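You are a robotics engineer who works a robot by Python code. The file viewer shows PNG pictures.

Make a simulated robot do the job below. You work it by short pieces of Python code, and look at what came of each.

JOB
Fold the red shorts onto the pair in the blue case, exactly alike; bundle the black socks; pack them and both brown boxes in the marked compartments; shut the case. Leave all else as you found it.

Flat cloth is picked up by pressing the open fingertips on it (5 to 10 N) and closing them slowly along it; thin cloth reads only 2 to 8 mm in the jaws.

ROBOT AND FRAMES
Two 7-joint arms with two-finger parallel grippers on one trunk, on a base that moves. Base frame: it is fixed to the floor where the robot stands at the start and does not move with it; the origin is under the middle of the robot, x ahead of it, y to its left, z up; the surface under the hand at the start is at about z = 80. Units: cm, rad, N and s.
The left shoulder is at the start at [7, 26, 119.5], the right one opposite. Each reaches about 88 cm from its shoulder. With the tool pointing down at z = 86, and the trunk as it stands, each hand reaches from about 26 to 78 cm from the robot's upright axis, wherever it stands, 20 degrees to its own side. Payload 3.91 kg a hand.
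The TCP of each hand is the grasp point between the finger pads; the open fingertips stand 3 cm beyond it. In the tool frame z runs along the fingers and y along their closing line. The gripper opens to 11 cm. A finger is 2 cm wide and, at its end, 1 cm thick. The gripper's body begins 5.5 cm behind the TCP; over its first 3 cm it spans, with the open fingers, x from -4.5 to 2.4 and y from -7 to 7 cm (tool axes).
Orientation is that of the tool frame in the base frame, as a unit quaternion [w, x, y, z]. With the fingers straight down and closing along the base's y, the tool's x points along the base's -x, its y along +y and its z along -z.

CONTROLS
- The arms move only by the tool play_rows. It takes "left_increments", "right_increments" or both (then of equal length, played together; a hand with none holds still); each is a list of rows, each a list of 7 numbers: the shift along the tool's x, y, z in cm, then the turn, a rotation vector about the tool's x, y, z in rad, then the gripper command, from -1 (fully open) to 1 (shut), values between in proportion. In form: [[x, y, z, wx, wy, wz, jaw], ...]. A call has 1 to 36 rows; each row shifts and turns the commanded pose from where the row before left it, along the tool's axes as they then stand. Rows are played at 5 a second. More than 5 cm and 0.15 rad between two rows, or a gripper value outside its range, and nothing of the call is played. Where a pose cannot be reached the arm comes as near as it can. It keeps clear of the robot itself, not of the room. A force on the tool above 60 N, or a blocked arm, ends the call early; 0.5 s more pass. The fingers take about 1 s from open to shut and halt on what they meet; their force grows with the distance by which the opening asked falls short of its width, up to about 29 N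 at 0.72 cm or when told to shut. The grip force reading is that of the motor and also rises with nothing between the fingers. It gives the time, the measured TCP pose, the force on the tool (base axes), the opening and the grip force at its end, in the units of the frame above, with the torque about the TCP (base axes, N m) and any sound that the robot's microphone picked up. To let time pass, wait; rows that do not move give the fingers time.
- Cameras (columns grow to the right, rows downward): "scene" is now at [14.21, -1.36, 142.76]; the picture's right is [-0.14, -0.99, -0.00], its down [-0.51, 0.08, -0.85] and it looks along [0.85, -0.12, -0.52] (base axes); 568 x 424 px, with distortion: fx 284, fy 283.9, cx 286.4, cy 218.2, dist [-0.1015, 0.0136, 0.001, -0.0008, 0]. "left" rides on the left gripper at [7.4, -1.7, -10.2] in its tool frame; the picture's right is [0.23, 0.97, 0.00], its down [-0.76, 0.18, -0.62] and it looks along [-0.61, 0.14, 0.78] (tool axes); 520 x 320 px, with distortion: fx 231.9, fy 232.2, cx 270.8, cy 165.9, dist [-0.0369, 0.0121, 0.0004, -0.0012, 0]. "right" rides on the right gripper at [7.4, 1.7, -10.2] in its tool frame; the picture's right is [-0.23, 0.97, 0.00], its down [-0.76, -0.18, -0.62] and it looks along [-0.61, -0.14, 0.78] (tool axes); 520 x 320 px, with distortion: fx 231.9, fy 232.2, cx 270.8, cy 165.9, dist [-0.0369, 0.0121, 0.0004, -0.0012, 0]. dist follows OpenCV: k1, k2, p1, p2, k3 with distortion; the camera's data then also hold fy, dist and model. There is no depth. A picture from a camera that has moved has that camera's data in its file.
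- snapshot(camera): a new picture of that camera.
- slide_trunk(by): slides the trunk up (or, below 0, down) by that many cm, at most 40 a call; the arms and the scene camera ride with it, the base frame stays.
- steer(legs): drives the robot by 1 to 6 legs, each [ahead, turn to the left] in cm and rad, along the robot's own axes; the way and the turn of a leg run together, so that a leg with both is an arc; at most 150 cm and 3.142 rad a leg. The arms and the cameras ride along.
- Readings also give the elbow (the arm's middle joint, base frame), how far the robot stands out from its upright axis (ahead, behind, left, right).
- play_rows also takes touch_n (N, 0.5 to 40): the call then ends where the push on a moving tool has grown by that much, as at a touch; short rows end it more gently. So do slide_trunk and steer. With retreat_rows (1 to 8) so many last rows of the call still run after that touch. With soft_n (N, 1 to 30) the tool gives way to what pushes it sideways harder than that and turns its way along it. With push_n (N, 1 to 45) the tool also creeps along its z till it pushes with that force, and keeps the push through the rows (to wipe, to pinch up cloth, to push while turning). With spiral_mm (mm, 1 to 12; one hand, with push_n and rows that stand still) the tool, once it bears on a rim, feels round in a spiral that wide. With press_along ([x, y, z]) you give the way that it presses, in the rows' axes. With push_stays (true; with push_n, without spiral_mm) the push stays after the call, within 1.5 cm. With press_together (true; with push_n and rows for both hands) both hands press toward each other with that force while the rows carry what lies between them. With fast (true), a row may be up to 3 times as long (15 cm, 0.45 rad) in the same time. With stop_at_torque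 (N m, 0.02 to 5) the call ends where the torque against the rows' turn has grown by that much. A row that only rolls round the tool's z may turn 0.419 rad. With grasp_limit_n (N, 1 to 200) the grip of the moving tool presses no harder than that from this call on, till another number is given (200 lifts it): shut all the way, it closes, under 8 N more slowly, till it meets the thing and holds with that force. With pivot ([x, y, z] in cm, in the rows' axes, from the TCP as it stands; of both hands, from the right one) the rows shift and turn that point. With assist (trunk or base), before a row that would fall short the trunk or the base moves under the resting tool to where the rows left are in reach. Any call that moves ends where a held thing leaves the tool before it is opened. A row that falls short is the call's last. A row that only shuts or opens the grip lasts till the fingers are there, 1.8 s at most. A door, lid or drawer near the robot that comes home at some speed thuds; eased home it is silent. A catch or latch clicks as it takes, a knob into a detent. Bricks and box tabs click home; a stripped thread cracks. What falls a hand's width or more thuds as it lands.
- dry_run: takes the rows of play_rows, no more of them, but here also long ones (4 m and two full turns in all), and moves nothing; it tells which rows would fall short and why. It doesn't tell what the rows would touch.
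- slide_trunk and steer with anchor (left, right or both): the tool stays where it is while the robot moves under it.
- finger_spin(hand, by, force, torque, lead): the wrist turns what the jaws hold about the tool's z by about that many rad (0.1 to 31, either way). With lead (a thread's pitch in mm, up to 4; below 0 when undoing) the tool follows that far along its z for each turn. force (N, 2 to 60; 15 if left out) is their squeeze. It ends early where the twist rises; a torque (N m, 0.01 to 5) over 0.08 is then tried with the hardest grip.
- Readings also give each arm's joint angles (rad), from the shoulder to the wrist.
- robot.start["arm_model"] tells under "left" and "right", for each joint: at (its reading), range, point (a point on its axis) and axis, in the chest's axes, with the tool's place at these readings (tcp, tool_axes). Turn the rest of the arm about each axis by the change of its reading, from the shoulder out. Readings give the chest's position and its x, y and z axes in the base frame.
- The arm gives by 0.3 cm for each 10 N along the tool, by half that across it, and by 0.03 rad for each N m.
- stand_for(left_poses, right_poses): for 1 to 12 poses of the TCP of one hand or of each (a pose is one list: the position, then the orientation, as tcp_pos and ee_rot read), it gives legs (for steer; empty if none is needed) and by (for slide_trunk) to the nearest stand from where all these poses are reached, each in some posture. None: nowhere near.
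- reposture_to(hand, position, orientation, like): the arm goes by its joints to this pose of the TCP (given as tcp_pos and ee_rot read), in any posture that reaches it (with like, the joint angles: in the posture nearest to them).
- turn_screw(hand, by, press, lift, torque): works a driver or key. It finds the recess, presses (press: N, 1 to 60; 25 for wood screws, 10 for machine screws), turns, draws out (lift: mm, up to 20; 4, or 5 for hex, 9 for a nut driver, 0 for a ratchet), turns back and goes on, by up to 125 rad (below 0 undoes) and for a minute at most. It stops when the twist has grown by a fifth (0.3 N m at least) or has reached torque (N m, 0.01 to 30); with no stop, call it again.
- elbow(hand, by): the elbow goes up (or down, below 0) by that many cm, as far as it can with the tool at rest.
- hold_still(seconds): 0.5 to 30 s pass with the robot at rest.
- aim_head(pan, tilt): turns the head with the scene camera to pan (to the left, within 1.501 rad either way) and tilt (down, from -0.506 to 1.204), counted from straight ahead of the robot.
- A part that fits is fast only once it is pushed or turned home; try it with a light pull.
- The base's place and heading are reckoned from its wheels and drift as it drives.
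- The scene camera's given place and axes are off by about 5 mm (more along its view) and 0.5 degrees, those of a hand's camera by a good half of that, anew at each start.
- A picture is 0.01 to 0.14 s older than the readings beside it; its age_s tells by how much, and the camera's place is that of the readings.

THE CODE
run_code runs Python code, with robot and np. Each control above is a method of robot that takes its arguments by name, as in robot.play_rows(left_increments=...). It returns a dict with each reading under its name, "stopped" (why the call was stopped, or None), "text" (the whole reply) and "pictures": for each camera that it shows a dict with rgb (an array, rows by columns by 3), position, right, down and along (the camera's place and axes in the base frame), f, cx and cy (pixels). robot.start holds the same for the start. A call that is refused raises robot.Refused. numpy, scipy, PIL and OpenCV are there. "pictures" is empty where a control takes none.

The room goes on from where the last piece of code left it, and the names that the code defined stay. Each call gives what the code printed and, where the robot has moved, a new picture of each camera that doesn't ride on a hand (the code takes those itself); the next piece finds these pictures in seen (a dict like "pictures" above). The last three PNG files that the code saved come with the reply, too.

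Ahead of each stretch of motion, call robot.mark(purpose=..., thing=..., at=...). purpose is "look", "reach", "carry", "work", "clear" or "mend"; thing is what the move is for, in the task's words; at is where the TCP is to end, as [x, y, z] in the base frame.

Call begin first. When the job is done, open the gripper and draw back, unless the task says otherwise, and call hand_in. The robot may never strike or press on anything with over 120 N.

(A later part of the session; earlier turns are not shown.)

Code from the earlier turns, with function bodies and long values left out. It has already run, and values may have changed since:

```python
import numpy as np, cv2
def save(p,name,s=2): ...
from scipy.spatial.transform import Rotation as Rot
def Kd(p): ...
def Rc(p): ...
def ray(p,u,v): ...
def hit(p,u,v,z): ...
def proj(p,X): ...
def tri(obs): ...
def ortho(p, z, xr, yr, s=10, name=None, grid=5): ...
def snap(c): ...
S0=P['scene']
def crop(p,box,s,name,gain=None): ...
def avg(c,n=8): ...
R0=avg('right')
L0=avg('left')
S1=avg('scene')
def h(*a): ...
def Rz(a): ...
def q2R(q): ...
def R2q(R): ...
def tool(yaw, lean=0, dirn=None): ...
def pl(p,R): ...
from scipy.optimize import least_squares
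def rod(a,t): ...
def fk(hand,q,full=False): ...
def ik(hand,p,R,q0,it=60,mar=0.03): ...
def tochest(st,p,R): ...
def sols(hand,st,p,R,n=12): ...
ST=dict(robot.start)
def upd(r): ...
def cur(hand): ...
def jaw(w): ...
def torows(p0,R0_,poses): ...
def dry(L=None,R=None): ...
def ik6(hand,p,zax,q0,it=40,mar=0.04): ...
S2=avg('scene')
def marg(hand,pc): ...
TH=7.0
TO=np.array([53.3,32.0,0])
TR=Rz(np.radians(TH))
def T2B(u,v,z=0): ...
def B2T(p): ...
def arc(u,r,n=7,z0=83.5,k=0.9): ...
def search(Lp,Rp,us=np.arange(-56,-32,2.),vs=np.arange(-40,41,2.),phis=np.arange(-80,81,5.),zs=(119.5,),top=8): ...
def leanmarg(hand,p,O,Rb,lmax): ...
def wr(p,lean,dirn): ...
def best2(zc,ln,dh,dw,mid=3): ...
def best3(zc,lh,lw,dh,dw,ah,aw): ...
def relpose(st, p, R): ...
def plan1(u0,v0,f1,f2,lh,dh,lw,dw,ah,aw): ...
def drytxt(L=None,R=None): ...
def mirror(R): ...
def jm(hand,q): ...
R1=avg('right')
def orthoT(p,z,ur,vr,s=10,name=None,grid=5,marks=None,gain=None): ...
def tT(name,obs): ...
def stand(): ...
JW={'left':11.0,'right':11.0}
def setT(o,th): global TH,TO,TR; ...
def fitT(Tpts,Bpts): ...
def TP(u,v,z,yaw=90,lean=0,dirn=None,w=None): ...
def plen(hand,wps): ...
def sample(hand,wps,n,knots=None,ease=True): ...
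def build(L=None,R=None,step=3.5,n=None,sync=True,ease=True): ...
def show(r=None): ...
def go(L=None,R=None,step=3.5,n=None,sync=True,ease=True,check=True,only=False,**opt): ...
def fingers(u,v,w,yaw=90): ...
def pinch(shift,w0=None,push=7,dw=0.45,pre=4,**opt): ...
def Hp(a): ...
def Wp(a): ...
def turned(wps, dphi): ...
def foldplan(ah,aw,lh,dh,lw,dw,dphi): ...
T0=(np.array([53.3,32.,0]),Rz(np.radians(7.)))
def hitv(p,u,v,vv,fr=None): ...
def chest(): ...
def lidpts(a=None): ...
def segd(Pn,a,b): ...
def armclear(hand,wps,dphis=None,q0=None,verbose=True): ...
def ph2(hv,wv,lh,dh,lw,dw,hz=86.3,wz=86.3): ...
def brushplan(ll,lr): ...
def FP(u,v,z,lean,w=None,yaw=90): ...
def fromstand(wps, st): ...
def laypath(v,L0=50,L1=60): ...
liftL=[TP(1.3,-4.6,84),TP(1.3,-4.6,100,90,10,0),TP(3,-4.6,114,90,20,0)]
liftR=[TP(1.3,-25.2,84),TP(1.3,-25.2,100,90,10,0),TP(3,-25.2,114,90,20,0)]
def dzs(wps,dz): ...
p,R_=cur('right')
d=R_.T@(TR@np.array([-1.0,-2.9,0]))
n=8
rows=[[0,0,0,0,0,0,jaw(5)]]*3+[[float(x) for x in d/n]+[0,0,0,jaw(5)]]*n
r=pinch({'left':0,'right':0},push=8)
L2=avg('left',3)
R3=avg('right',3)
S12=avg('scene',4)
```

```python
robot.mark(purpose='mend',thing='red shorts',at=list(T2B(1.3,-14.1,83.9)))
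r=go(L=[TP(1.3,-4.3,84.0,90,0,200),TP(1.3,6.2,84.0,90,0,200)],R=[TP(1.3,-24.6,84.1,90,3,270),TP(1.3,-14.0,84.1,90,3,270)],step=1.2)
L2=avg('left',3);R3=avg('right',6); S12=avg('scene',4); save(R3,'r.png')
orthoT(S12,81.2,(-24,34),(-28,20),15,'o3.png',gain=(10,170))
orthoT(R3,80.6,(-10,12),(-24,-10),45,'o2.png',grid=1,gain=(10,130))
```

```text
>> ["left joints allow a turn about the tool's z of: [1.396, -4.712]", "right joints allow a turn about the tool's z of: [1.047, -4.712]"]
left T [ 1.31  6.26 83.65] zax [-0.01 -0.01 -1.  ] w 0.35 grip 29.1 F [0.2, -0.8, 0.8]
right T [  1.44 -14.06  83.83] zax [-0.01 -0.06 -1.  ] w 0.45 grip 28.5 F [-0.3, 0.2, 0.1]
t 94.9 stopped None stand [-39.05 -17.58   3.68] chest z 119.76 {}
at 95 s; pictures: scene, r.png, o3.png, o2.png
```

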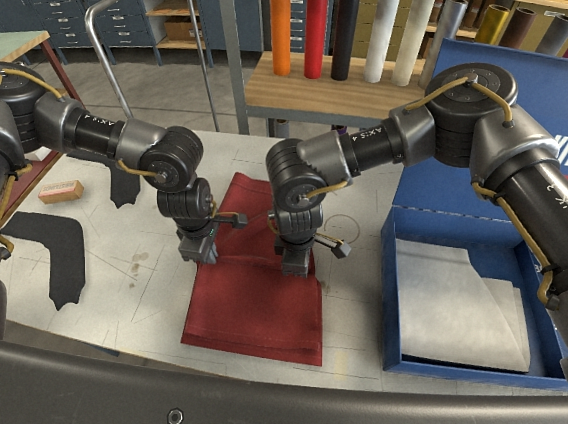

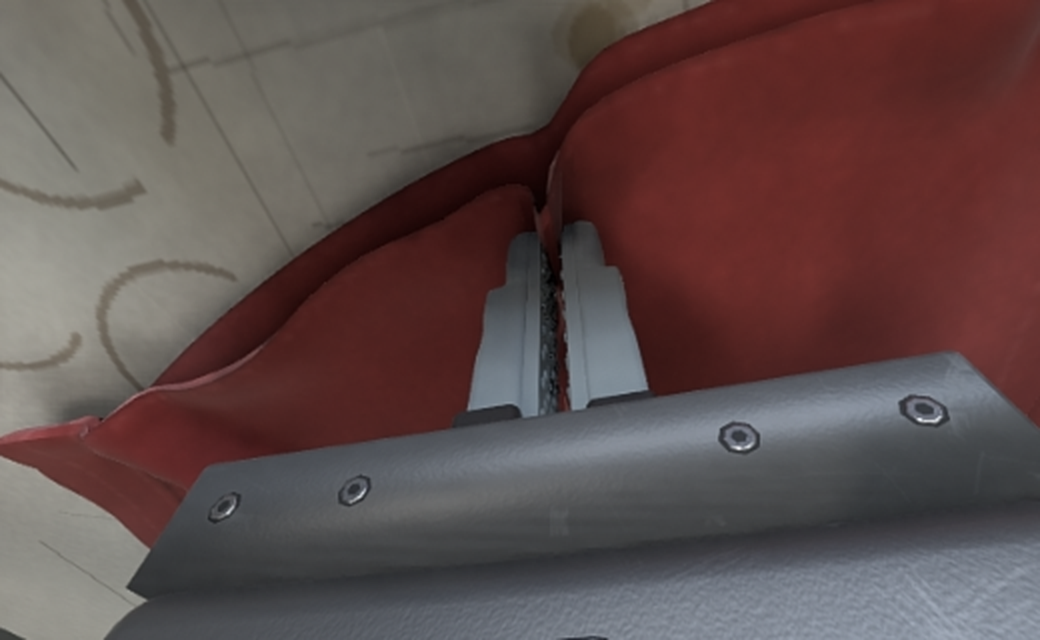

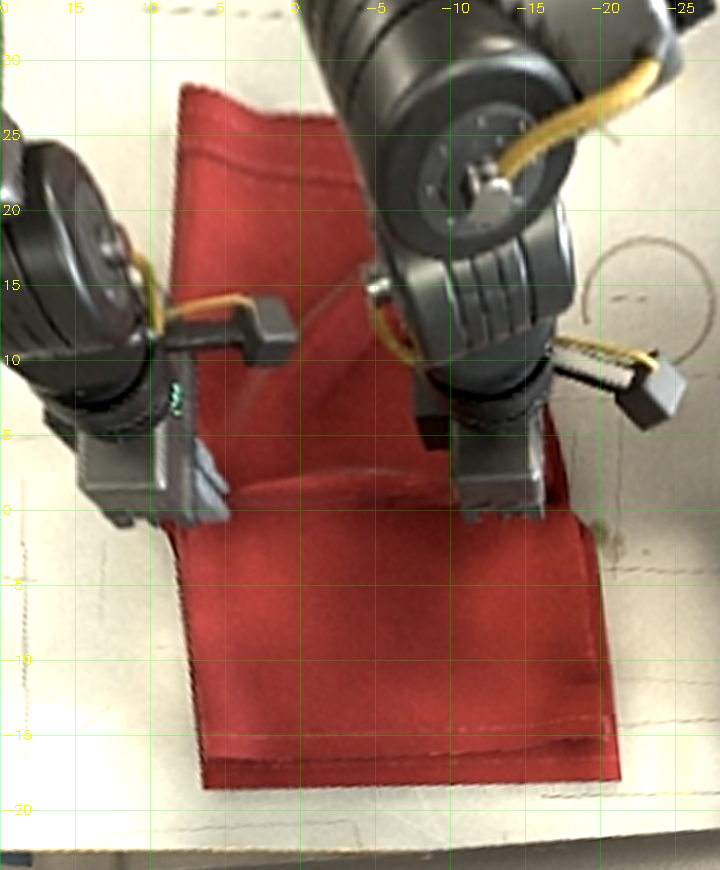

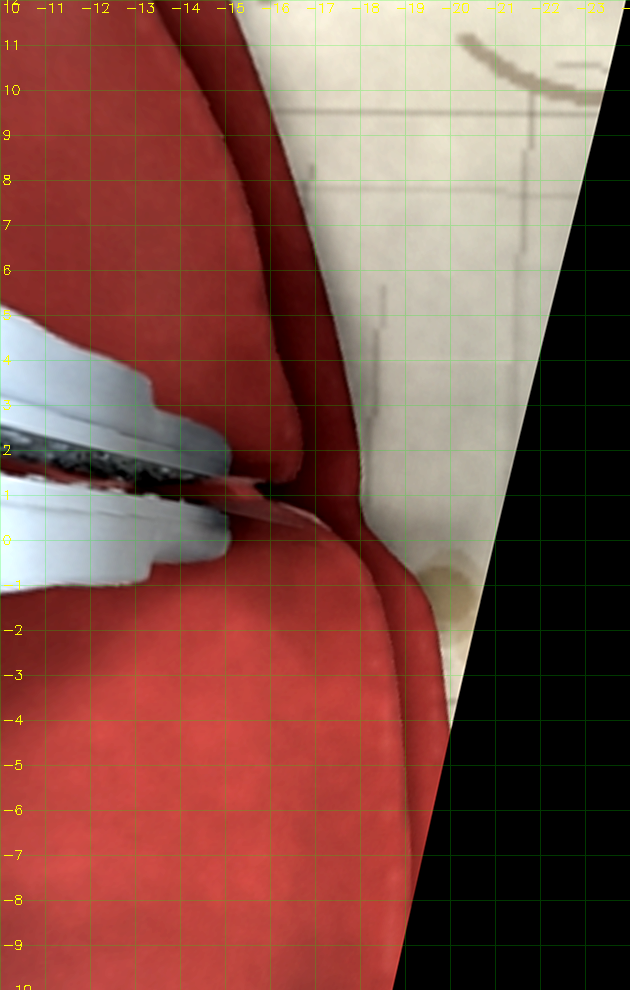

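```python
r=go(L=[TP(1.3,8.3,83.8,90,0,200)],R=[TP(1.4,-12.05,83.9,90,3,270)],n=3)
Rr=[TP(1.4,-12.05,84.7,90,3,270,w=2.0),TP(1.3,-14,86.2,99,8,100,w=5),TP(1.6,-16.4,85.2,108,21,108,w=6)]
ps,_=sample('right',Rr,10,knots=np.array([3,3,4.]),ease=False); rows=torows(*cur('right'),ps)
print(robot.dry_run(right_increments=rows)['text'],armclear('right',Rr,verbose=False))
r=upd(robot.play_rows(right_increments=rows)); JW['right']=6.; show(r)
R3=avg('right',6); L2=avg('left',3); save(R3,'r.png'); save(L2,'l.png')
def tipcorners(hand,w,x=0.85):
    p,R=cur(hand); return [B2T(p+R@np.array([x,s*(w/2+0.4),3])) for s in(1,-1)]
cs=tipcorners('right',6); print(cs)
orthoT(R3,80.5,(-10,12),(-22,-8),45,'o2.png',grid=1,gain=(10,130),marks=[[c[:2]+d for d in np.array([[.1,.1],[.1,-.1],[-.1,-.1],[-.1,.1]])] for c in cs])
```

```text
>> ["left joints allow a turn about the tool's z of: [1.222, -4.712]", "right joints allow a turn about the tool's z of: [1.047, -4.014]"]
left T [ 1.29  8.26 83.85] zax [ 0.  0. -1.] w 0.35 grip 28.8 F [0.4, -1.5, 0.0]
right T [  1.43 -12.06  83.91] zax [-0.   -0.05 -1.  ] w 0.45 grip 28.5 F [-0.8, 0.3, -0.3]
t 96.0 stopped None stand [-39.04 -17.58   3.68] chest z 120.1 {}
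every row is in reach [14.51 14.51 16.86 17.61 12.  ]
left T [ 1.29  8.25 83.85] zax [ 0.  0. -1.] w 0.35 grip 29.0 F [0.2, -0.6, 0.1]
right T [  1.56 -16.4   85.2 ] zax [-0.1   0.34 -0.93] w 6.05 grip 0.1 F [0.0, -0.1, 0.1]
t 98.8 stopped None stand [-39.05 -17.58   3.68] chest z 120.04 {}
[array([ -1.75, -17.16,  82.07]), array([  4.72, -15.08,  82.12])]
at 99 s; pictures: scene, r.png, l.png, o2.png
```

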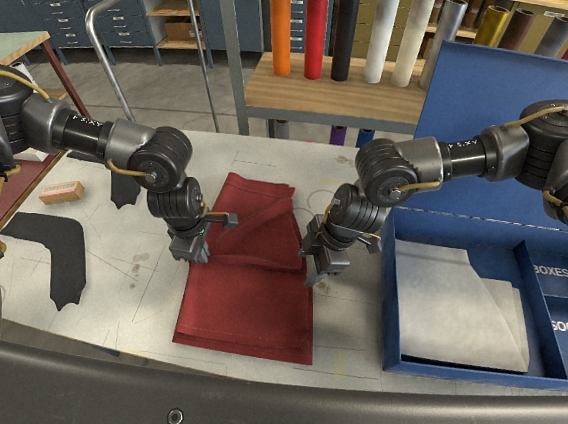

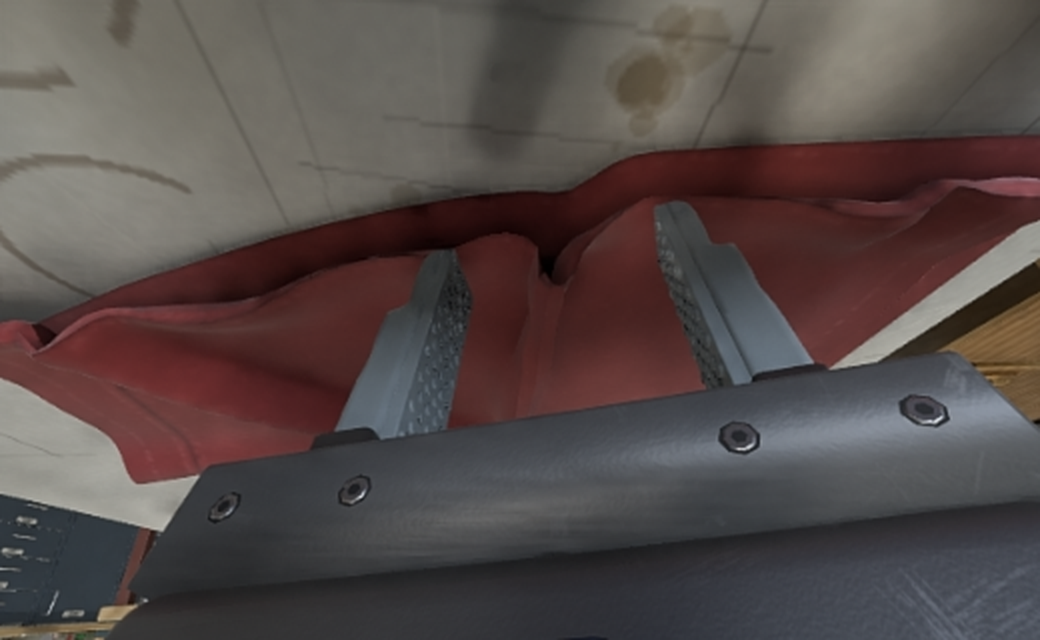

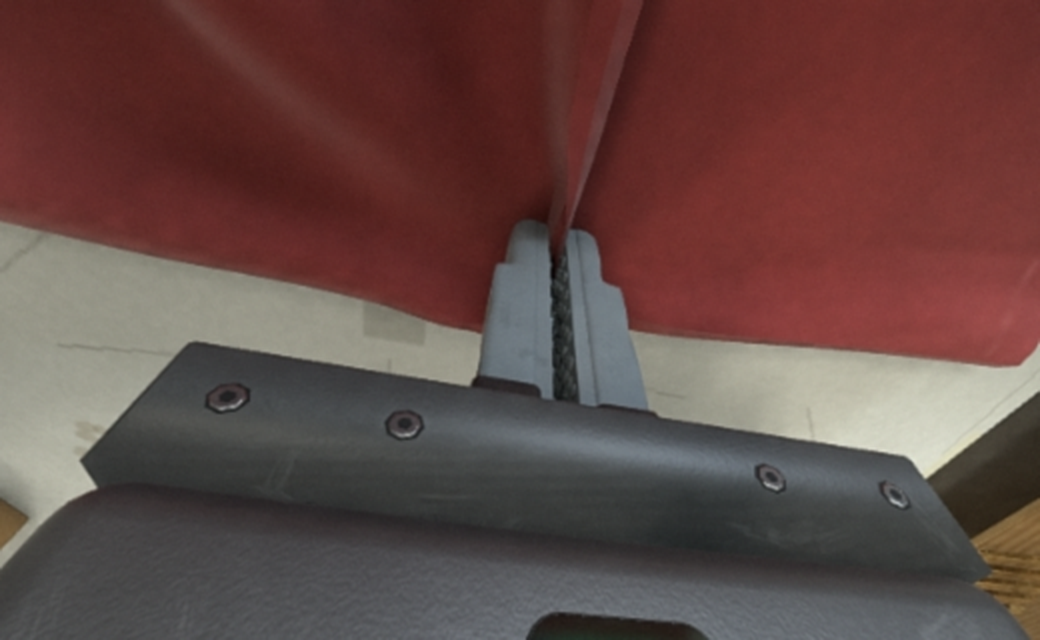

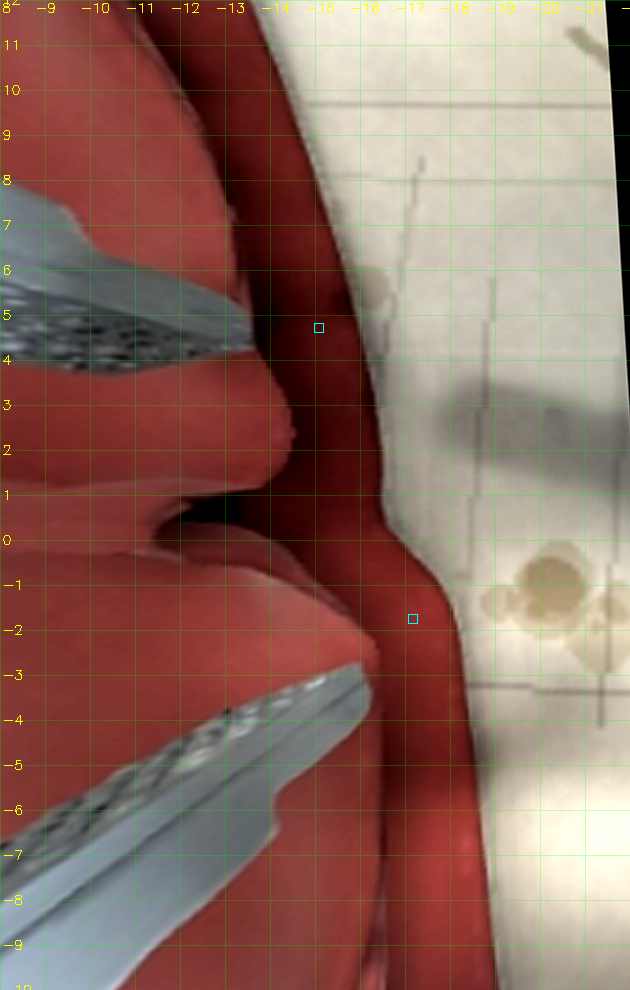

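```python
r=go(R=[TP(1.7,-16.75,84.3,108,21,108),TP(1.7,-16.75,82.9,108,21,108)],step=0.5,ease=False,touch_n=2)
pa=[float(x) for x in cur('right')[1].T@np.array([0,0,-1.])]
r=pinch({'right':0},push=6,press_along=pa)
R3=avg('right',6); S12=avg('scene',4); save(R3,'r.png')
orthoT(S12,81.2,(-24,34),(-28,20),15,'o3.png',gain=(10,170))
```

```text
>> ["right joints allow a turn about the tool's z of: [1.745, -4.538]", "stopped in row 5 (right hand): the force on the tool changed by as much as was asked; the commanded pose now lies on the row's line, as far along as the tool got"]
left T [ 1.27  8.27 83.84] zax [ 0.  0. -1.] w 0.35 grip 29.2 F [0.3, -0.5, 0.1]
right T [  1.72 -16.75  83.32] zax [-0.11  0.34 -0.93] w 5.75 grip 0.9 F [0.0, 0.0, 0.7]
t 100.5 stopped stopped in row 5 (right hand): the force on the tool changed by as much as was asked; the commanded pose now lies on the row's line, as far along as the tool got stand [-39.04 -17.58   3.68] chest z 119.63 {}
[]
left T [ 1.25  8.27 83.87] zax [ 0.  0. -1.] w 0.35 grip 28.8 F [0.3, -0.2, 0.1]
right T [  1.7  -16.71  83.23] zax [-0.11  0.34 -0.93] w 0.33 grip 29.1 F [0.4, -1.7, 8.7]
t 107.5 stopped None stand [-39.04 -17.58   3.68] chest z 119.64 {}
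at 108 s; pictures: scene, r.png, o3.png
```

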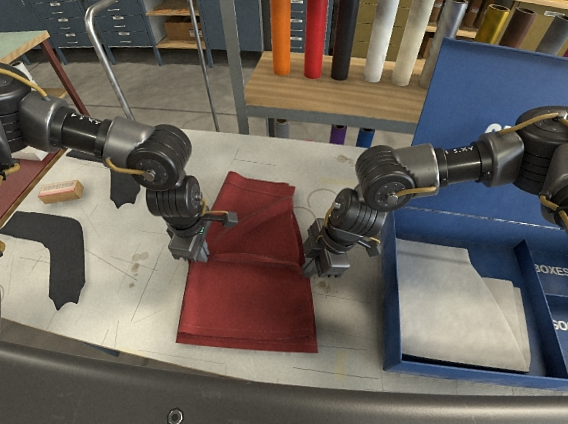

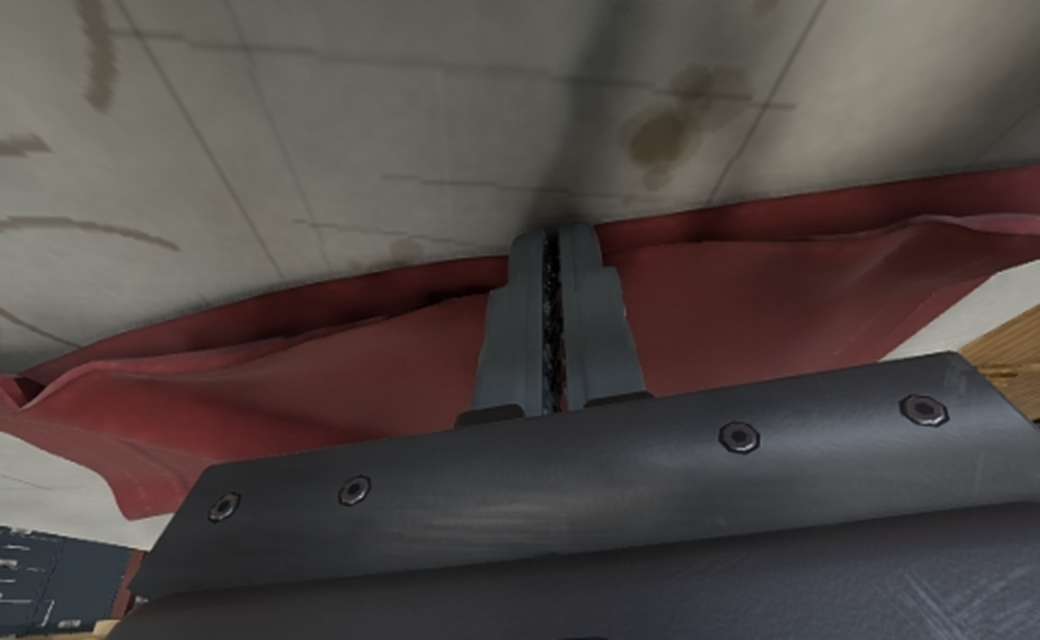

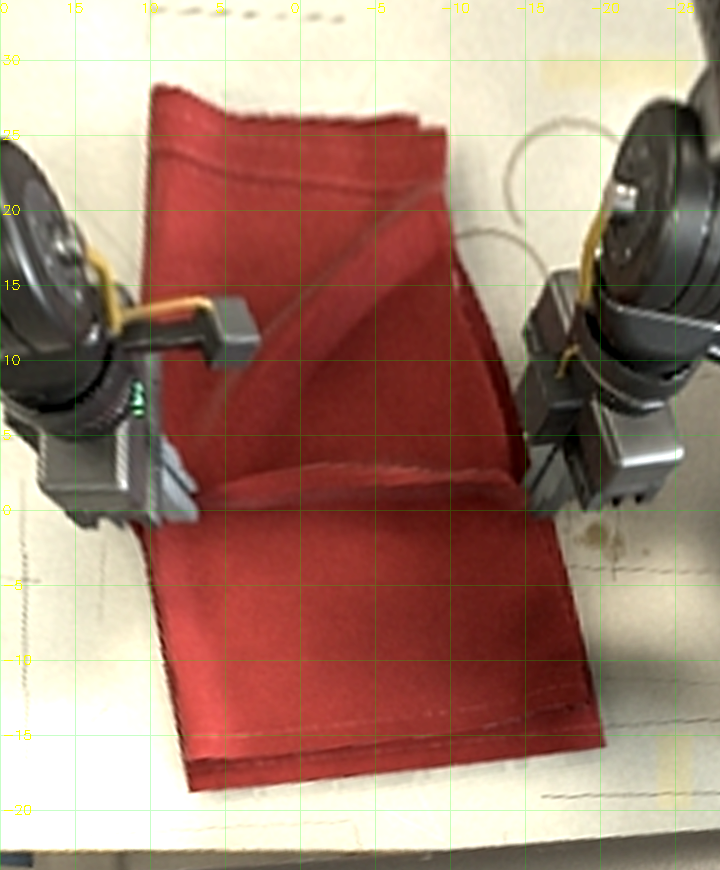

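```python
def tilt(wp,a):   # turn a tool pose about the v axis: fingertips toward +u
    p,R,w=wp; ax=TR@np.array([0,-1.,0]); return (p,Rot.from_rotvec(ax*np.radians(a)).as_matrix()@R,w)
robot.mark(purpose='carry',thing='red shorts',at=list(T2B(2,8,99)))
r=go(L=[TP(1.3,8.2,89),TP(1.8,8.1,99)],R=[TP(1.6,-16.5,88.5,103,18,105),TP(1.8,-16.2,98,96,12,98)],step=1.2)
R3=avg('right',3); L2=avg('left',3); S12=avg('scene',4); save(R3,'r.png'); save(L2,'l.png'); crop(S12,(130,130,400,400),4,'s.png')
```

```text
>> ["left joints allow a turn about the tool's z of: [1.396, -4.538]", "right joints allow a turn about the tool's z of: [1.047, -4.887]"]
left T [ 1.76  8.16 98.94] zax [ 0.  0. -1.] w 0.35 grip 29.3 F [0.2, -0.3, -1.3]
right T [  1.73 -16.13  97.69] zax [-0.03  0.2  -0.98] w 0.3 grip 28.6 F [-0.3, 0.2, -1.0]
t 110.5 stopped None stand [-39.05 -17.58   3.68] chest z 119.59 {}
at 111 s; pictures: scene, r.png, l.png, s.png
```

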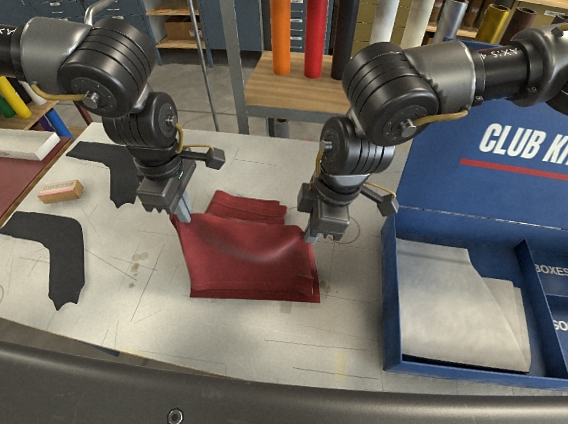

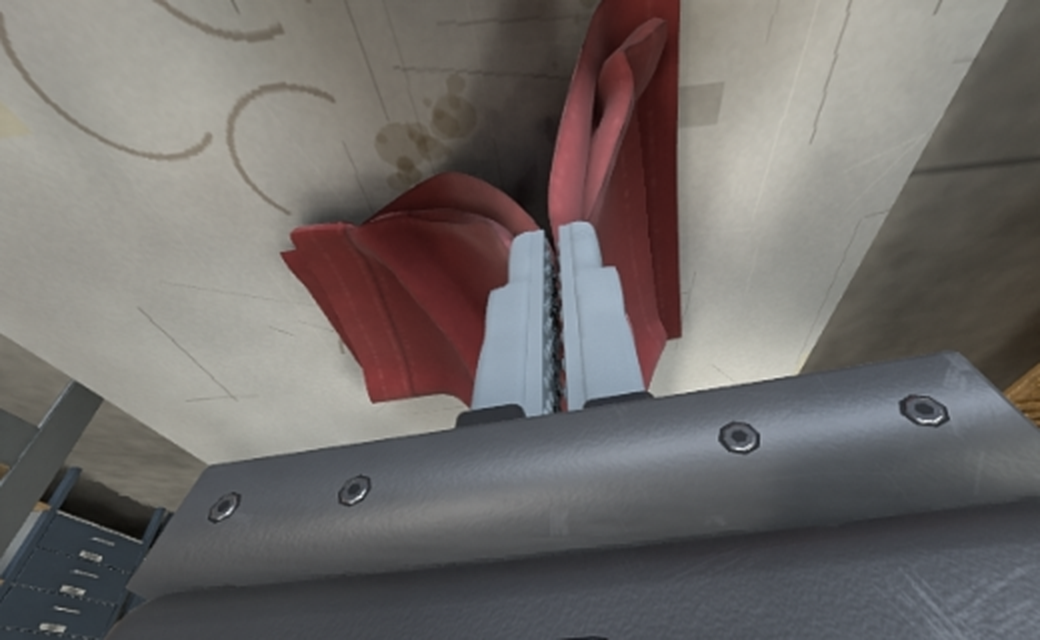

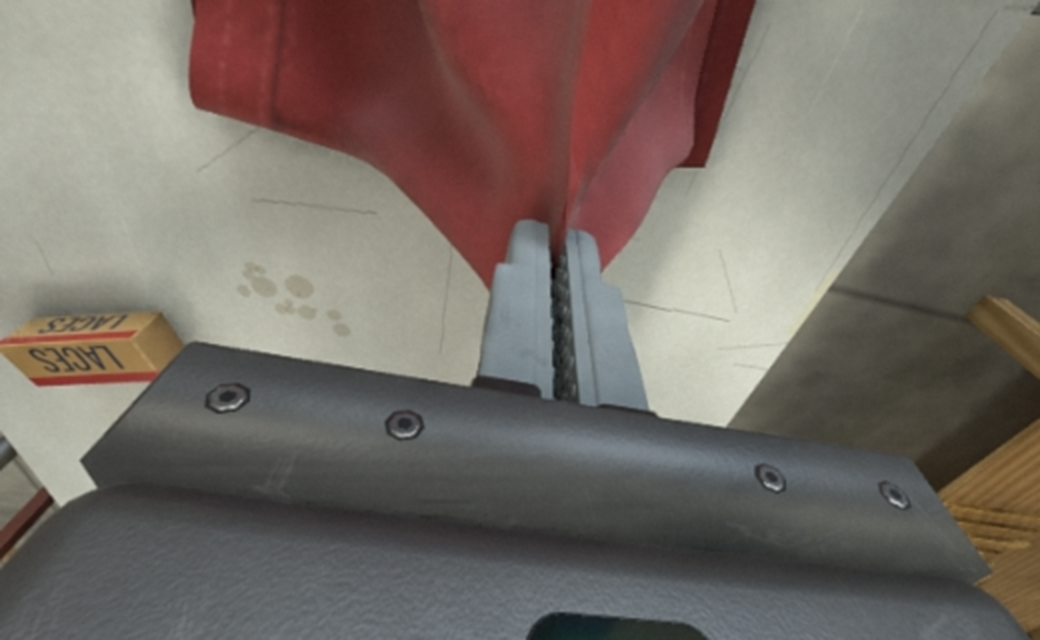

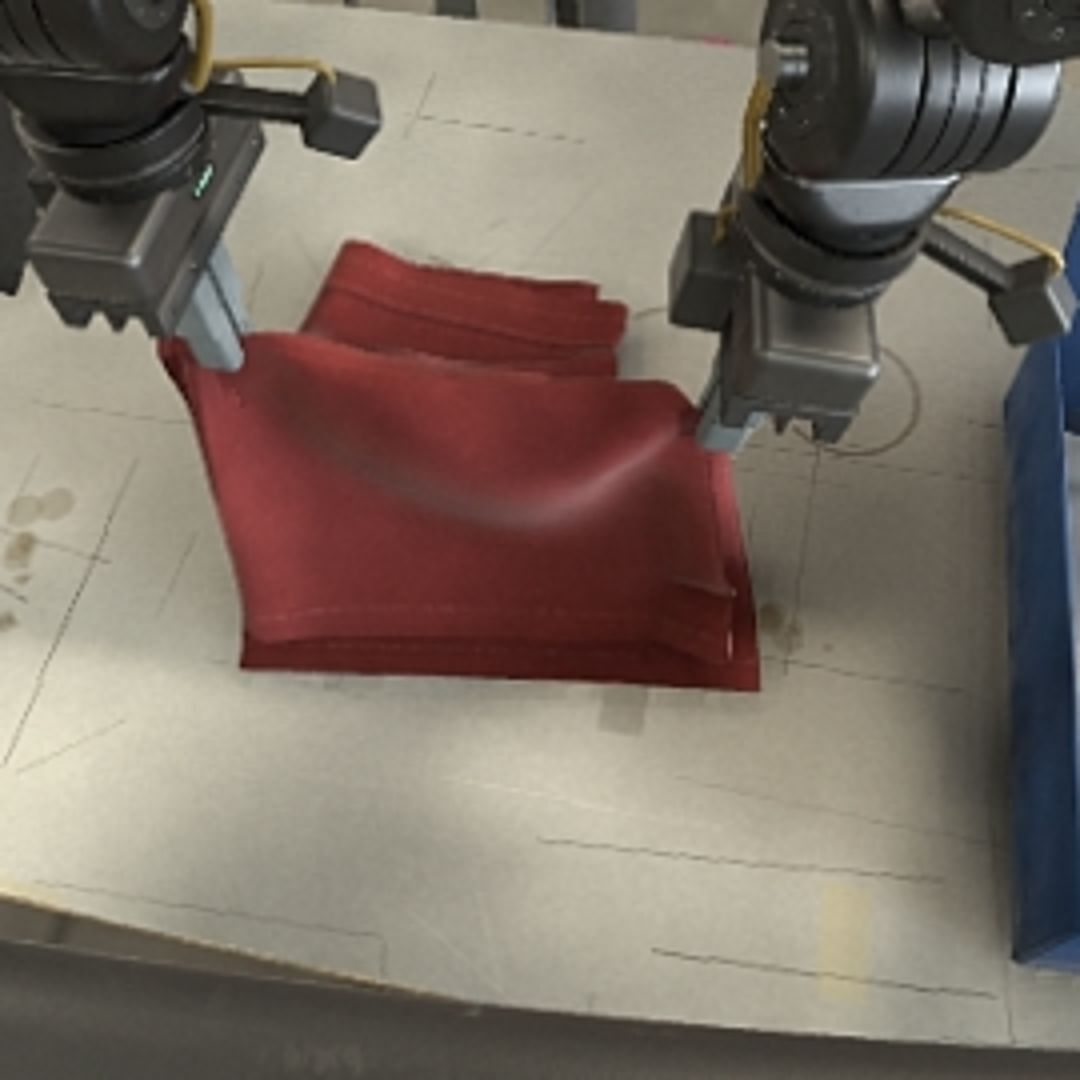

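```python
def LP(u,z,lean,v=-36.8,w=None):
    R=tool(90,lean,0); p=np.array([u,v,z])-3*R[:,2]; return (T2B(*p),TR@R,w)
def RP(u,z,lean,v=-60.4,w=None):
    R0_=tool(94,8,94); R=Rot.from_rotvec(np.array([0,-1.,0])*np.radians(lean)).as_matrix()@R0_
    p=np.array([u,v,z-0.7])-3*R[:,2]; return (T2B(*p),TR@R,w)
print([B2T(cur(k)[0]+3*cur(k)[1][:,2]) for k in('left','right')])
upL=[LP(2,106,8,8.15),LP(7,117.5,28,8.15)]; upR=[RP(2,106,8,-15.55),RP(7,117.5,28,-15.55)]
lay=[(-5,117.5,35),(8,116,40),(9.5,107,45),(7.5,100.5,50),(3.5,99.3,53),(-2.5,94.5,57),(-8.5,90,60)]
for st in[(-68,-19.5,-22),(-69.5,-19.6,-22),(-69.5,-19.6,-25),(-69.5,-22,-22),(-68,-22,-22),(-68,-25,-20)]:
    L=upL+fromstand([LP(*x) for x in lay],st); R=upR+fromstand([RP(*x) for x in lay],st)
    print(st,drytxt([x[:2] for x in L],[x[:2] for x in R]).replace('(1 is at the shoulder)','')[:260])
```

```text
[array([ 1.76,  8.17, 95.94]), array([  1.65, -15.52,  94.75])]
(-68, -19.5, -22) every row is in reach
(-69.5, -19.6, -22) right hand would fall short: row 4, 5 (row 4: joint 3 at its end ; short by 1.8 cm and 0.017 rad; another posture of the arm reaches the last pose; with assist the robot looks for a place from which the rows are in reach)
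(-69.5, -19.6, -25) right hand would fall short: row 4, 5 (row 4: joint 3 at its end ; short by 3.4 cm and 0.017 rad; another posture of the arm reaches the last pose; with assist the robot looks for a place from which the rows are in reach)
(-69.5, -22, -22) right hand would fall short: row 4 (row 4: joint 3 at its end ; short by 1.1 cm and 0.0 rad; another posture of the arm reaches the last pose; with assist the robot looks for a place from which the rows are in reach)
(-68, -22, -22) every row is in reach
(-68, -25, -20) every row is in reach
at 111 s; pictures: scene
```

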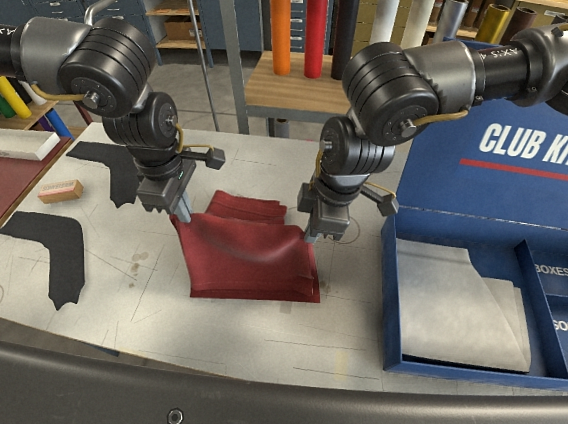

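```python
robot.mark(purpose='carry',thing='red shorts',at=list(upL[-1][0]))
r=go(L=upL,R=upR,step=1.8)
R3=avg('right',2); save(R3,'r.png')
if min(ST['left_width'],ST['right_width'])>0.2:
    robot.mark(purpose='carry',thing='red shorts',at=list(T2B(-22,-14,120)))
    r=upd(robot.steer(legs=[[-28.8,0],[0,-0.44]])); show(r)
    r=upd(robot.aim_head(pan=-0.1,tilt=0.8))
    S13=avg('scene',4); save(S13,'s.png'); orthoT(S13,80.5,(-28,45),(-95,20),9,'o2.png')
```

```text
>> ["left joints allow a turn about the tool's z of: [1.396, -4.538]", "right joints allow a turn about the tool's z of: [1.047, -5.061]"]
left T [  5.64   8.22 120.21] zax [ 0.47 -0.   -0.88] w 0.35 grip 29.0 F [0.3, -0.3, -1.6]
right T [  5.67 -15.86 119.44] zax [ 0.46  0.13 -0.88] w 0.3 grip 29.4 F [-0.2, 0.3, -1.4]
t 113.9 stopped None stand [-39.05 -17.58   3.68] chest z 119.64 {}
left T [-16.08 -15.51 120.18] zax [ 0.42 -0.21 -0.88] w 0.35 grip 28.8 F [-0.1, -0.5, -1.4]
right T [-26.45 -37.2  119.45] zax [ 0.47 -0.08 -0.88] w 0.3 grip 29.5 F [-0.2, 0.3, -1.6]
t 118.3 stopped None stand [-67.54 -19.25 -21.82] chest z 119.64 {}
at 120 s; pictures: scene, r.png, s.png, o2.png
```

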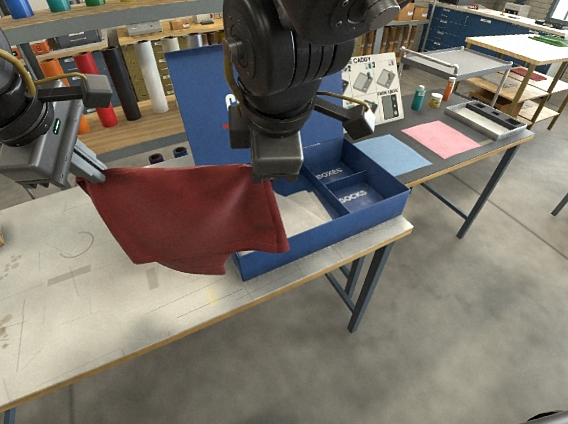

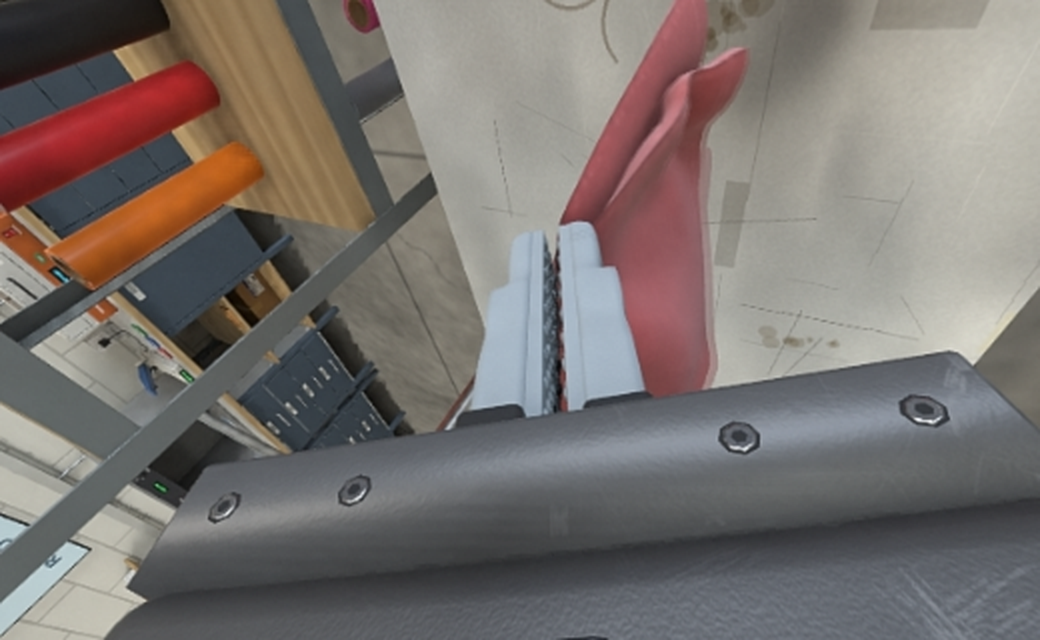

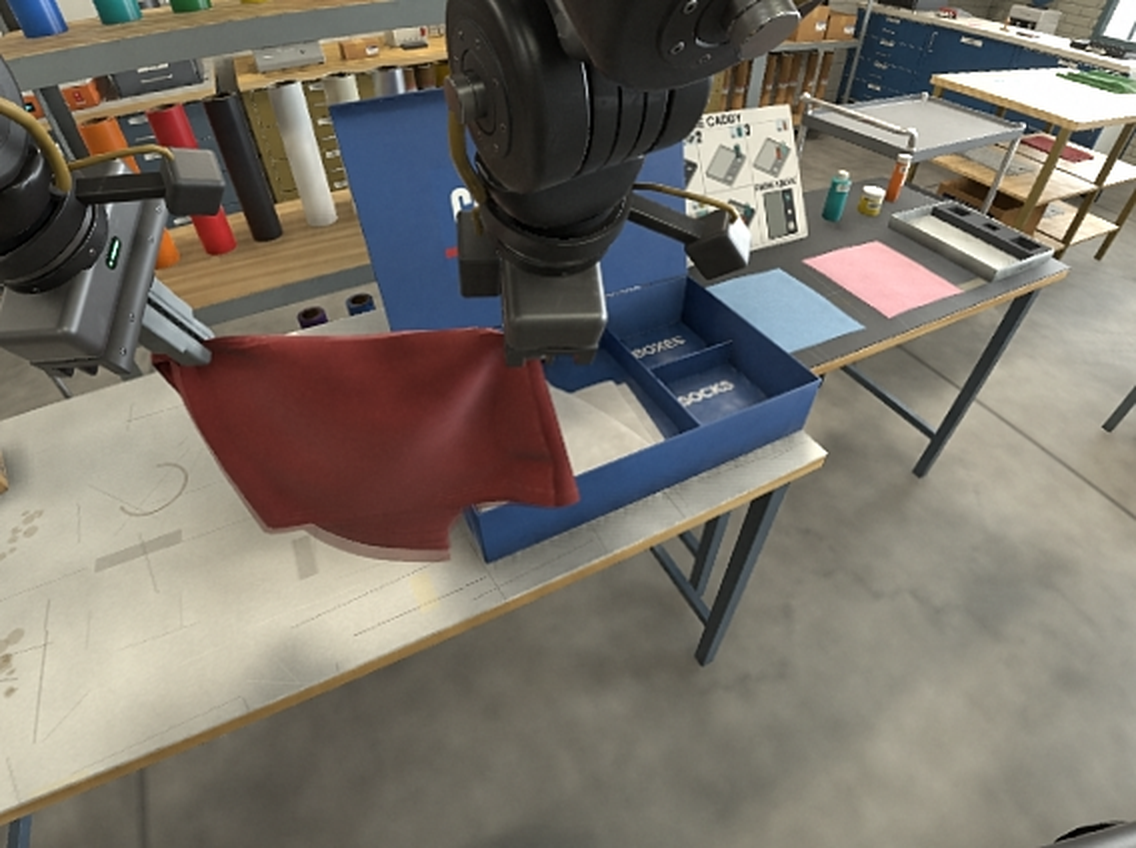

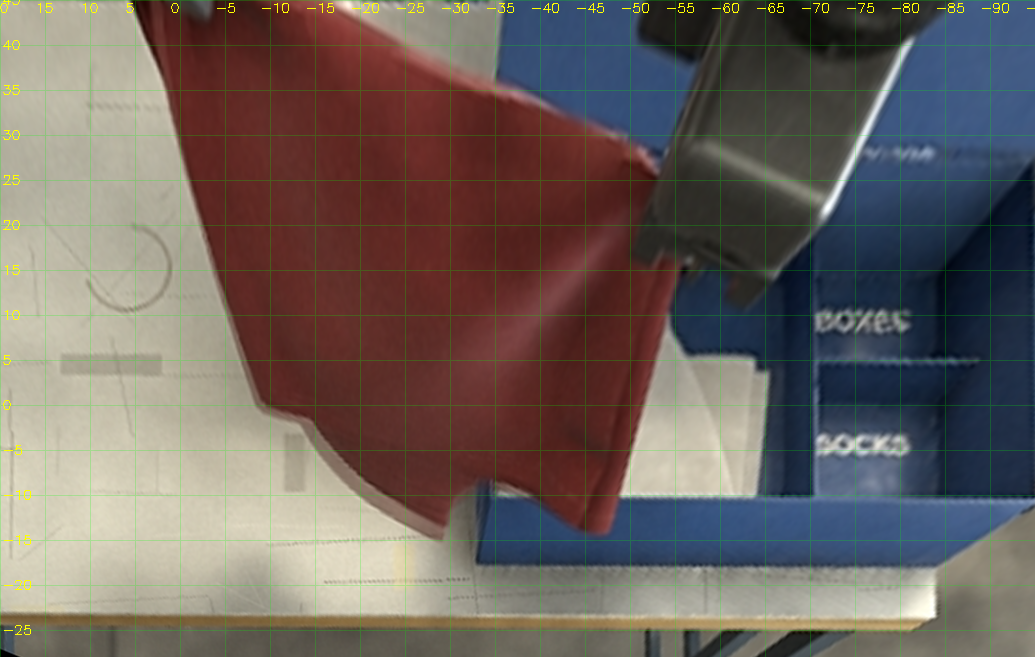

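```python
CASE={'FLb':(-16.9,-33.05,80.05),'FLt':(-16.9,-33.05,90.2),'FRt':(-16.9,-83.4,90.2),'BRt':(14.8,-83.4,90.2),'BLt':(14.8,-33.05,90.2),'FRb':(-16.9,-83.4,80.05)}
def reloc(obs,apply=True):
    def res(x):
        R=Rz(np.radians(x[2])); return np.concatenate([proj(p,np.r_[x[:2],0]+R@np.array(X,float))[0]-[u,v] for p,u,v,X in obs])
    s=least_squares(res,[TO[0],TO[1],TH]); print('reloc',s.x,'was',TO[:2],round(TH,2),'res',s.fun)
    if apply: setT(s.x[:2],s.x[2])
    return s.x
crop(S13,(220,125,430,295),5,'s.png')
# check of the landmark table on the start pictures
k=(TO.copy(),TH); setT([53.3,32],7)
reloc([(S0,*h((S0,u,v))[0][1:],CASE[n]) for n,(u,v) in dict(FLb=(553,828),FLt=(552,779),FRt=(982,645),BRt=(820,488),BLt=(495,548)).items()],False)
reloc([(R0,*h((R0,u,v))[0][1:],CASE[n]) for n,(u,v) in dict(FRt=(347,121),BRt=(494,373),BLt=(938,259)).items()],False)
reloc([(R1,*h((R1,u,v))[0][1:],CASE[n]) for n,(u,v) in dict(FLt=(907,168),BRt=(124,375)).items()],False)
setT(*k)
reloc([(S13,*h((S13,u,v))[0][1:],CASE[n]) for n,(u,v) in dict(FLb=(487,563),FRt=(822,380),BRt=(687,276),FRb=(805,427)).items()],False)
```

```text
reloc [53.54 31.49  6.77] was [53.3 32. ] 7.0 res [ 0.83 -0.4   0.26 -0.24 -2.19  1.43 -0.73  1.31  1.51  1.01]
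reloc [54.18 32.1   6.53] was [53.3 32. ] 7.0 res [ 2.94  0.35  0.65 -1.45 -4.2  -2.95]
reloc [53.75 31.99  6.27] was [53.3 32. ] 7.0 res [-1.98 -0.36  2.75 -3.15]
reloc [53.22 31.79  7.22] was [53.46 32.4 ] 7.72 res [ 1.89 -0.26 -0.99  0.09  1.27 -0.33 -2.49  2.01]
at 120 s; pictures: s.png
```

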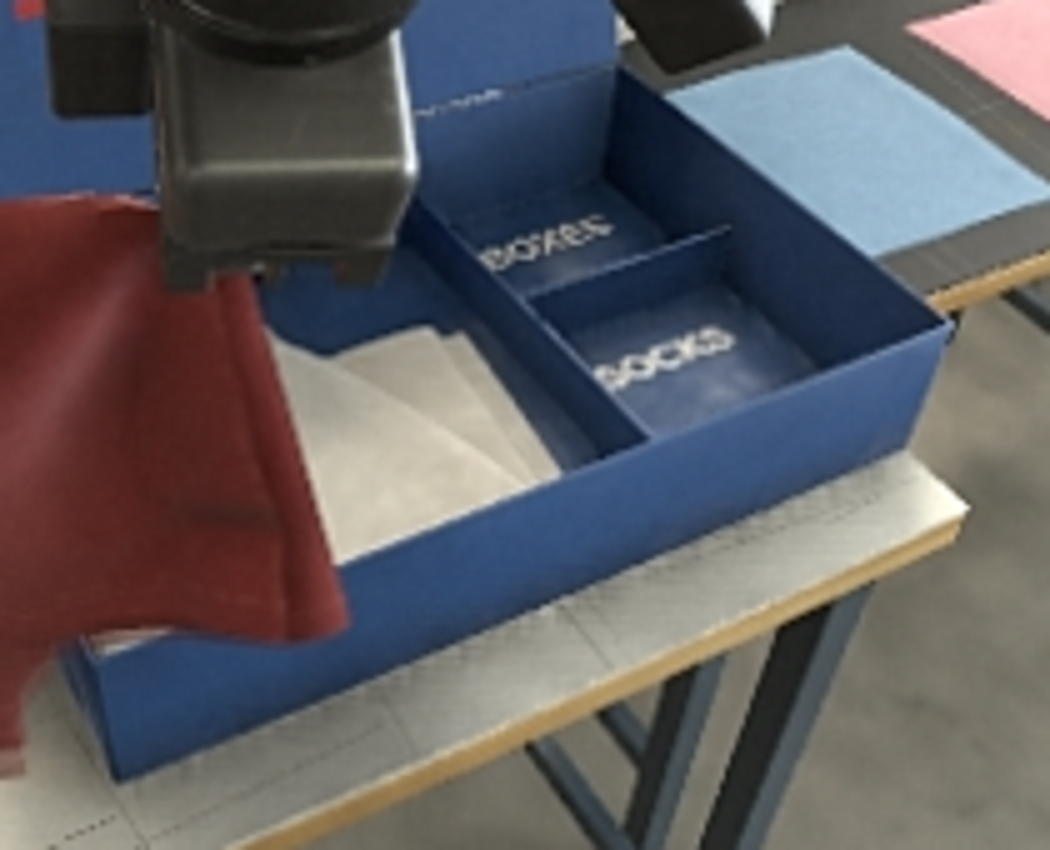

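```python
OB={'S0':(S0,'scene',dict(FLt=(552,779),FLb=(553,828),FRt=(982,645),BRt=(820,488),BLt=(495,548),tFR=(984,735),crotch=(241,745),dB=(719,535),d2R=(864,573),d2L=(769,598))),
'S1':(S1,'scene',dict(FLt=(878,706),FLb=(840,738),BLt=(951,475),hR=(822,739),hIR=(590,598),hIL=(543,568),hL=(388,466),crotch=(644,484))),
'S2':(S2,'scene',dict(FLt=(711,350),FLb=(691,394),BLt=(727,125),hR=(676,402),hIR=(432,366),hIL=(376,357),hL=(165,325),crotch=(445,237),tFR=(1119,512),dB=(974,204),d2R=(1112,316),d2L=(994,292))),
'L0':(L0,'left',dict(FLt=(453,158),FLb=(465,130),hR=(481,120),hIR=(717,149),hIL=(772,157),hL=(983,185),crotch=(698,284))),
'R0':(R0,'right',dict(FRt=(347,121),BRt=(494,373),BLt=(938,259),dB=(617,311),d2R=(455,261),d2L=(586,219),tFR=(348,39))),
'R1':(R1,'right',dict(FLt=(907,168),BRt=(124,375),d2R=(124,199),d2L=(348,249),hR=(866,113)))}
def corr(p,c):
    q=dict(p); R=Rc(p); q['position']=np.array(p['position'])+R.T@c[:3]; Rn=Rot.from_rotvec(c[3:]).as_matrix().T@R
    q['right'],q['down'],q['along']=Rn; return q
free=['hR','hIR','hIL','hL','crotch','tFR']
def model(x):
    cx,cy,th,W_,D_,H_,dv,du,dh=x[:9]; R=Rz(np.radians(th)); o=np.array([cx,cy,0])
    C={'FLb':(0,0,80.05),'FLt':(0,0,H_),'FRt':(0,-W_,H_),'BRt':(D_,-W_,H_),'BLt':(D_,0,H_),'dB':(D_-.3,-dv,dh),'d2R':(du,-W_+.3,dh),'d2L':(du,-dv,dh)}
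    X={k:o+R@np.array(v) for k,v in C.items()}
    for i,k in enumerate(free): X[k]=np.r_[x[27+2*i:29+2*i],80.05 if k=='tFR' else 80.4]
    return X,{'scene':x[9:15],'left':x[15:21],'right':x[21:27]}
def resid(x):
    X,C=model(x); r_=[]
    for p,cam,d in OB.values():
        q=corr(p,C[cam])
        for k,(u,v) in d.items(): r_+=list((proj(q,X[k])[0]-[u/2-.25,v/2-.25])/0.7)
    for cam,s in(('scene',1),('left',.6),('right',.6)): r_+=list(C[cam]/(s*np.array([.4,.4,.7,.007,.007,.007])))
    return np.array(r_)
x0=np.r_[40.8,-3,7,50.3,31.7,90.3,34.3,18,85.5,np.zeros(18),39.2,-1.2,35.4,26.5,34.5,33.2,31.3,61.5,53.3,32,41,-53.7]
s=least_squares(resid,x0,loss='soft_l1'); X,CAL=model(s.x)
print(s.x[:9]); print({k:np.r_[v[:3],np.degrees(v[3:])] for k,v in CAL.items()}); print('rms px',np.sqrt((s.fun[:-18]**2).mean())*0.7,np.abs(s.fun[:-18]).max()*0.7)
print({k:(T0[1].T@(v-T0[0])) for k,v in X.items()})
```

```text
[41.06 -2.85  6.61 51.44 32.6  89.84 34.51 18.4  84.55]
{'scene': array([-0.25,  0.11, -0.06,  0.35,  0.14,  0.5 ]), 'left': array([-0.18,  0.12, -0.06, -0.08, -0.1 ,  0.05]), 'right': array([-0.26,  0.02,  0.64, -0.04, -0.34, -0.23])}
rms px 0.5179338886729477 1.7039467841731266
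{'FLb': array([-16.4 , -33.1 ,  80.05]), 'FLt': array([-16.4 , -33.1 ,  89.84]), 'FRt': array([-16.75, -84.53,  89.84]), 'BRt': array([ 15.85, -84.76,  89.84]), 'BLt': array([ 16.2 , -33.32,  89.84]), 'dB': array([ 15.67, -67.83,  84.55]), 'd2R': array([  1.65, -84.36,  84.55]), 'd2L': array([  1.76, -67.73,  84.55]), 'hR': array([-17.84, -31.35,  80.4 ]), 'hIR': array([-17.85,  -3.29,  80.4 ]), 'hIL': array([-17.77,   3.62,  80.4 ]), 'hL': array([-17.58,  32.  ,  80.4 ]), 'crotch': array([ 0.85,  0.23, 80.4 ]), 'tFR': array([-22.34, -84.35,  80.05])}
at 120 s; pictures: none, as the robot has not moved
```

```python
def snap(c): return corr(robot.snapshot(camera=c)['pictures'][c],CAL[c])
U0,V0,HC=-16.9,-33.05,89.85
CASE={'FLb':(U0,V0,80.05),'FLt':(U0,V0,HC),'FRt':(U0,V0-51.44,HC),'BRt':(U0+32.6,V0-51.44,HC),'BLt':(U0+32.6,V0,HC),'FRb':(U0,V0-51.44,80.05),'dB':(U0+32.3,V0-34.5,84.55),'d2R':(U0+18.4,V0-51.14,84.55),'d2L':(U0+18.4,V0-34.5,84.55),'dF':(U0+.3,V0-34.5,84.55)}
k=(TO.copy(),TH)
TSTART=(np.array([41.06,-2.85,0])-Rz(np.radians(6.61))@np.array([U0,V0,0]),6.61); setT(*TSTART)
cS0,cS1,cS2=[corr(p,CAL['scene']) for p in(S0,S1,S2)]; cR0,cR1=[corr(p,CAL['right']) for p in(R0,R1)]; cL0=corr(L0,CAL['left'])
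tT('waist R',[(cR0,270+436/5-.5,626/5-.5),(cS0,250+430/6-.5,270+121/6-.5)]+h((cR1,490,357),(cS2,865,219)))
tT('waist L',[(cR0,270+843/5-.5,517/5-.5),(cL0,80+866/6-.5,50+708/6-.5)]+h((cR1,657,393)))
tT('hem1',[(cR0,270+212/5-.5,560/5-.5),(cS0,250+668/6-.5,270+186/6-.5)]+h((cR1,403,279)))
tT('hem2',[(cR0,270+168/5-.5,544/5-.5),(cS0,250+719/6-.5,270+204/6-.5)]+h((cR1,386,259)))
tT('fold R',[(cR0,270+143/5-.5,98/5-.5)]+h((cR1,454,48)))
orthoT(cR1,81.8,(-22,18),(-88,-25),17,'o1.png',grid=2)
MAPT=orthoT(cS2,80.05,(-28,45),(-90,75),6,None,grid=0)
CASE['tFR']=tuple(B2T(X['tFR'])); print(CASE['tFR'])
setT(*k)
S13=avg('scene',4)
reloc([(S13,*h((S13,u,v))[0][1:],CASE[n]) for n,(u,v) in dict(FLb=(487,563),FRt=(822,380),BRt=(687,276),FRb=(803,430),d2R=(732,342),d2L=(650,369),tFR=(828,453)).items()])
print(stand())
```

```text
waist R [ 12.65 -53.84  81.25] [0.75, 0.22, 0.43, 0.53]
waist L [ 12.72 -35.    81.72] [0.46, 0.62, 0.58]
hem1 [  5.69 -63.6   80.78] [0.83, 0.52, 0.45]
hem2 [  4.09 -65.4   80.68] [0.41, 0.25, 0.34]
fold R [-14.43 -61.64  82.2 ] [0.1, 0.11]
(np.float64(-22.49059584439074), np.float64(-84.34094351333796), np.float64(80.05))
reloc [54.11 32.09  6.74] was [53.46 32.4 ] 7.72 res [ 0.5  -0.02 -0.31  0.17  0.84 -0.41 -0.26 -0.33  0.12  0.12 -0.67  0.63
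 -0.21  0.13]
[-67.82 -20.02 -20.84]
at 120 s; pictures: o1.png
```

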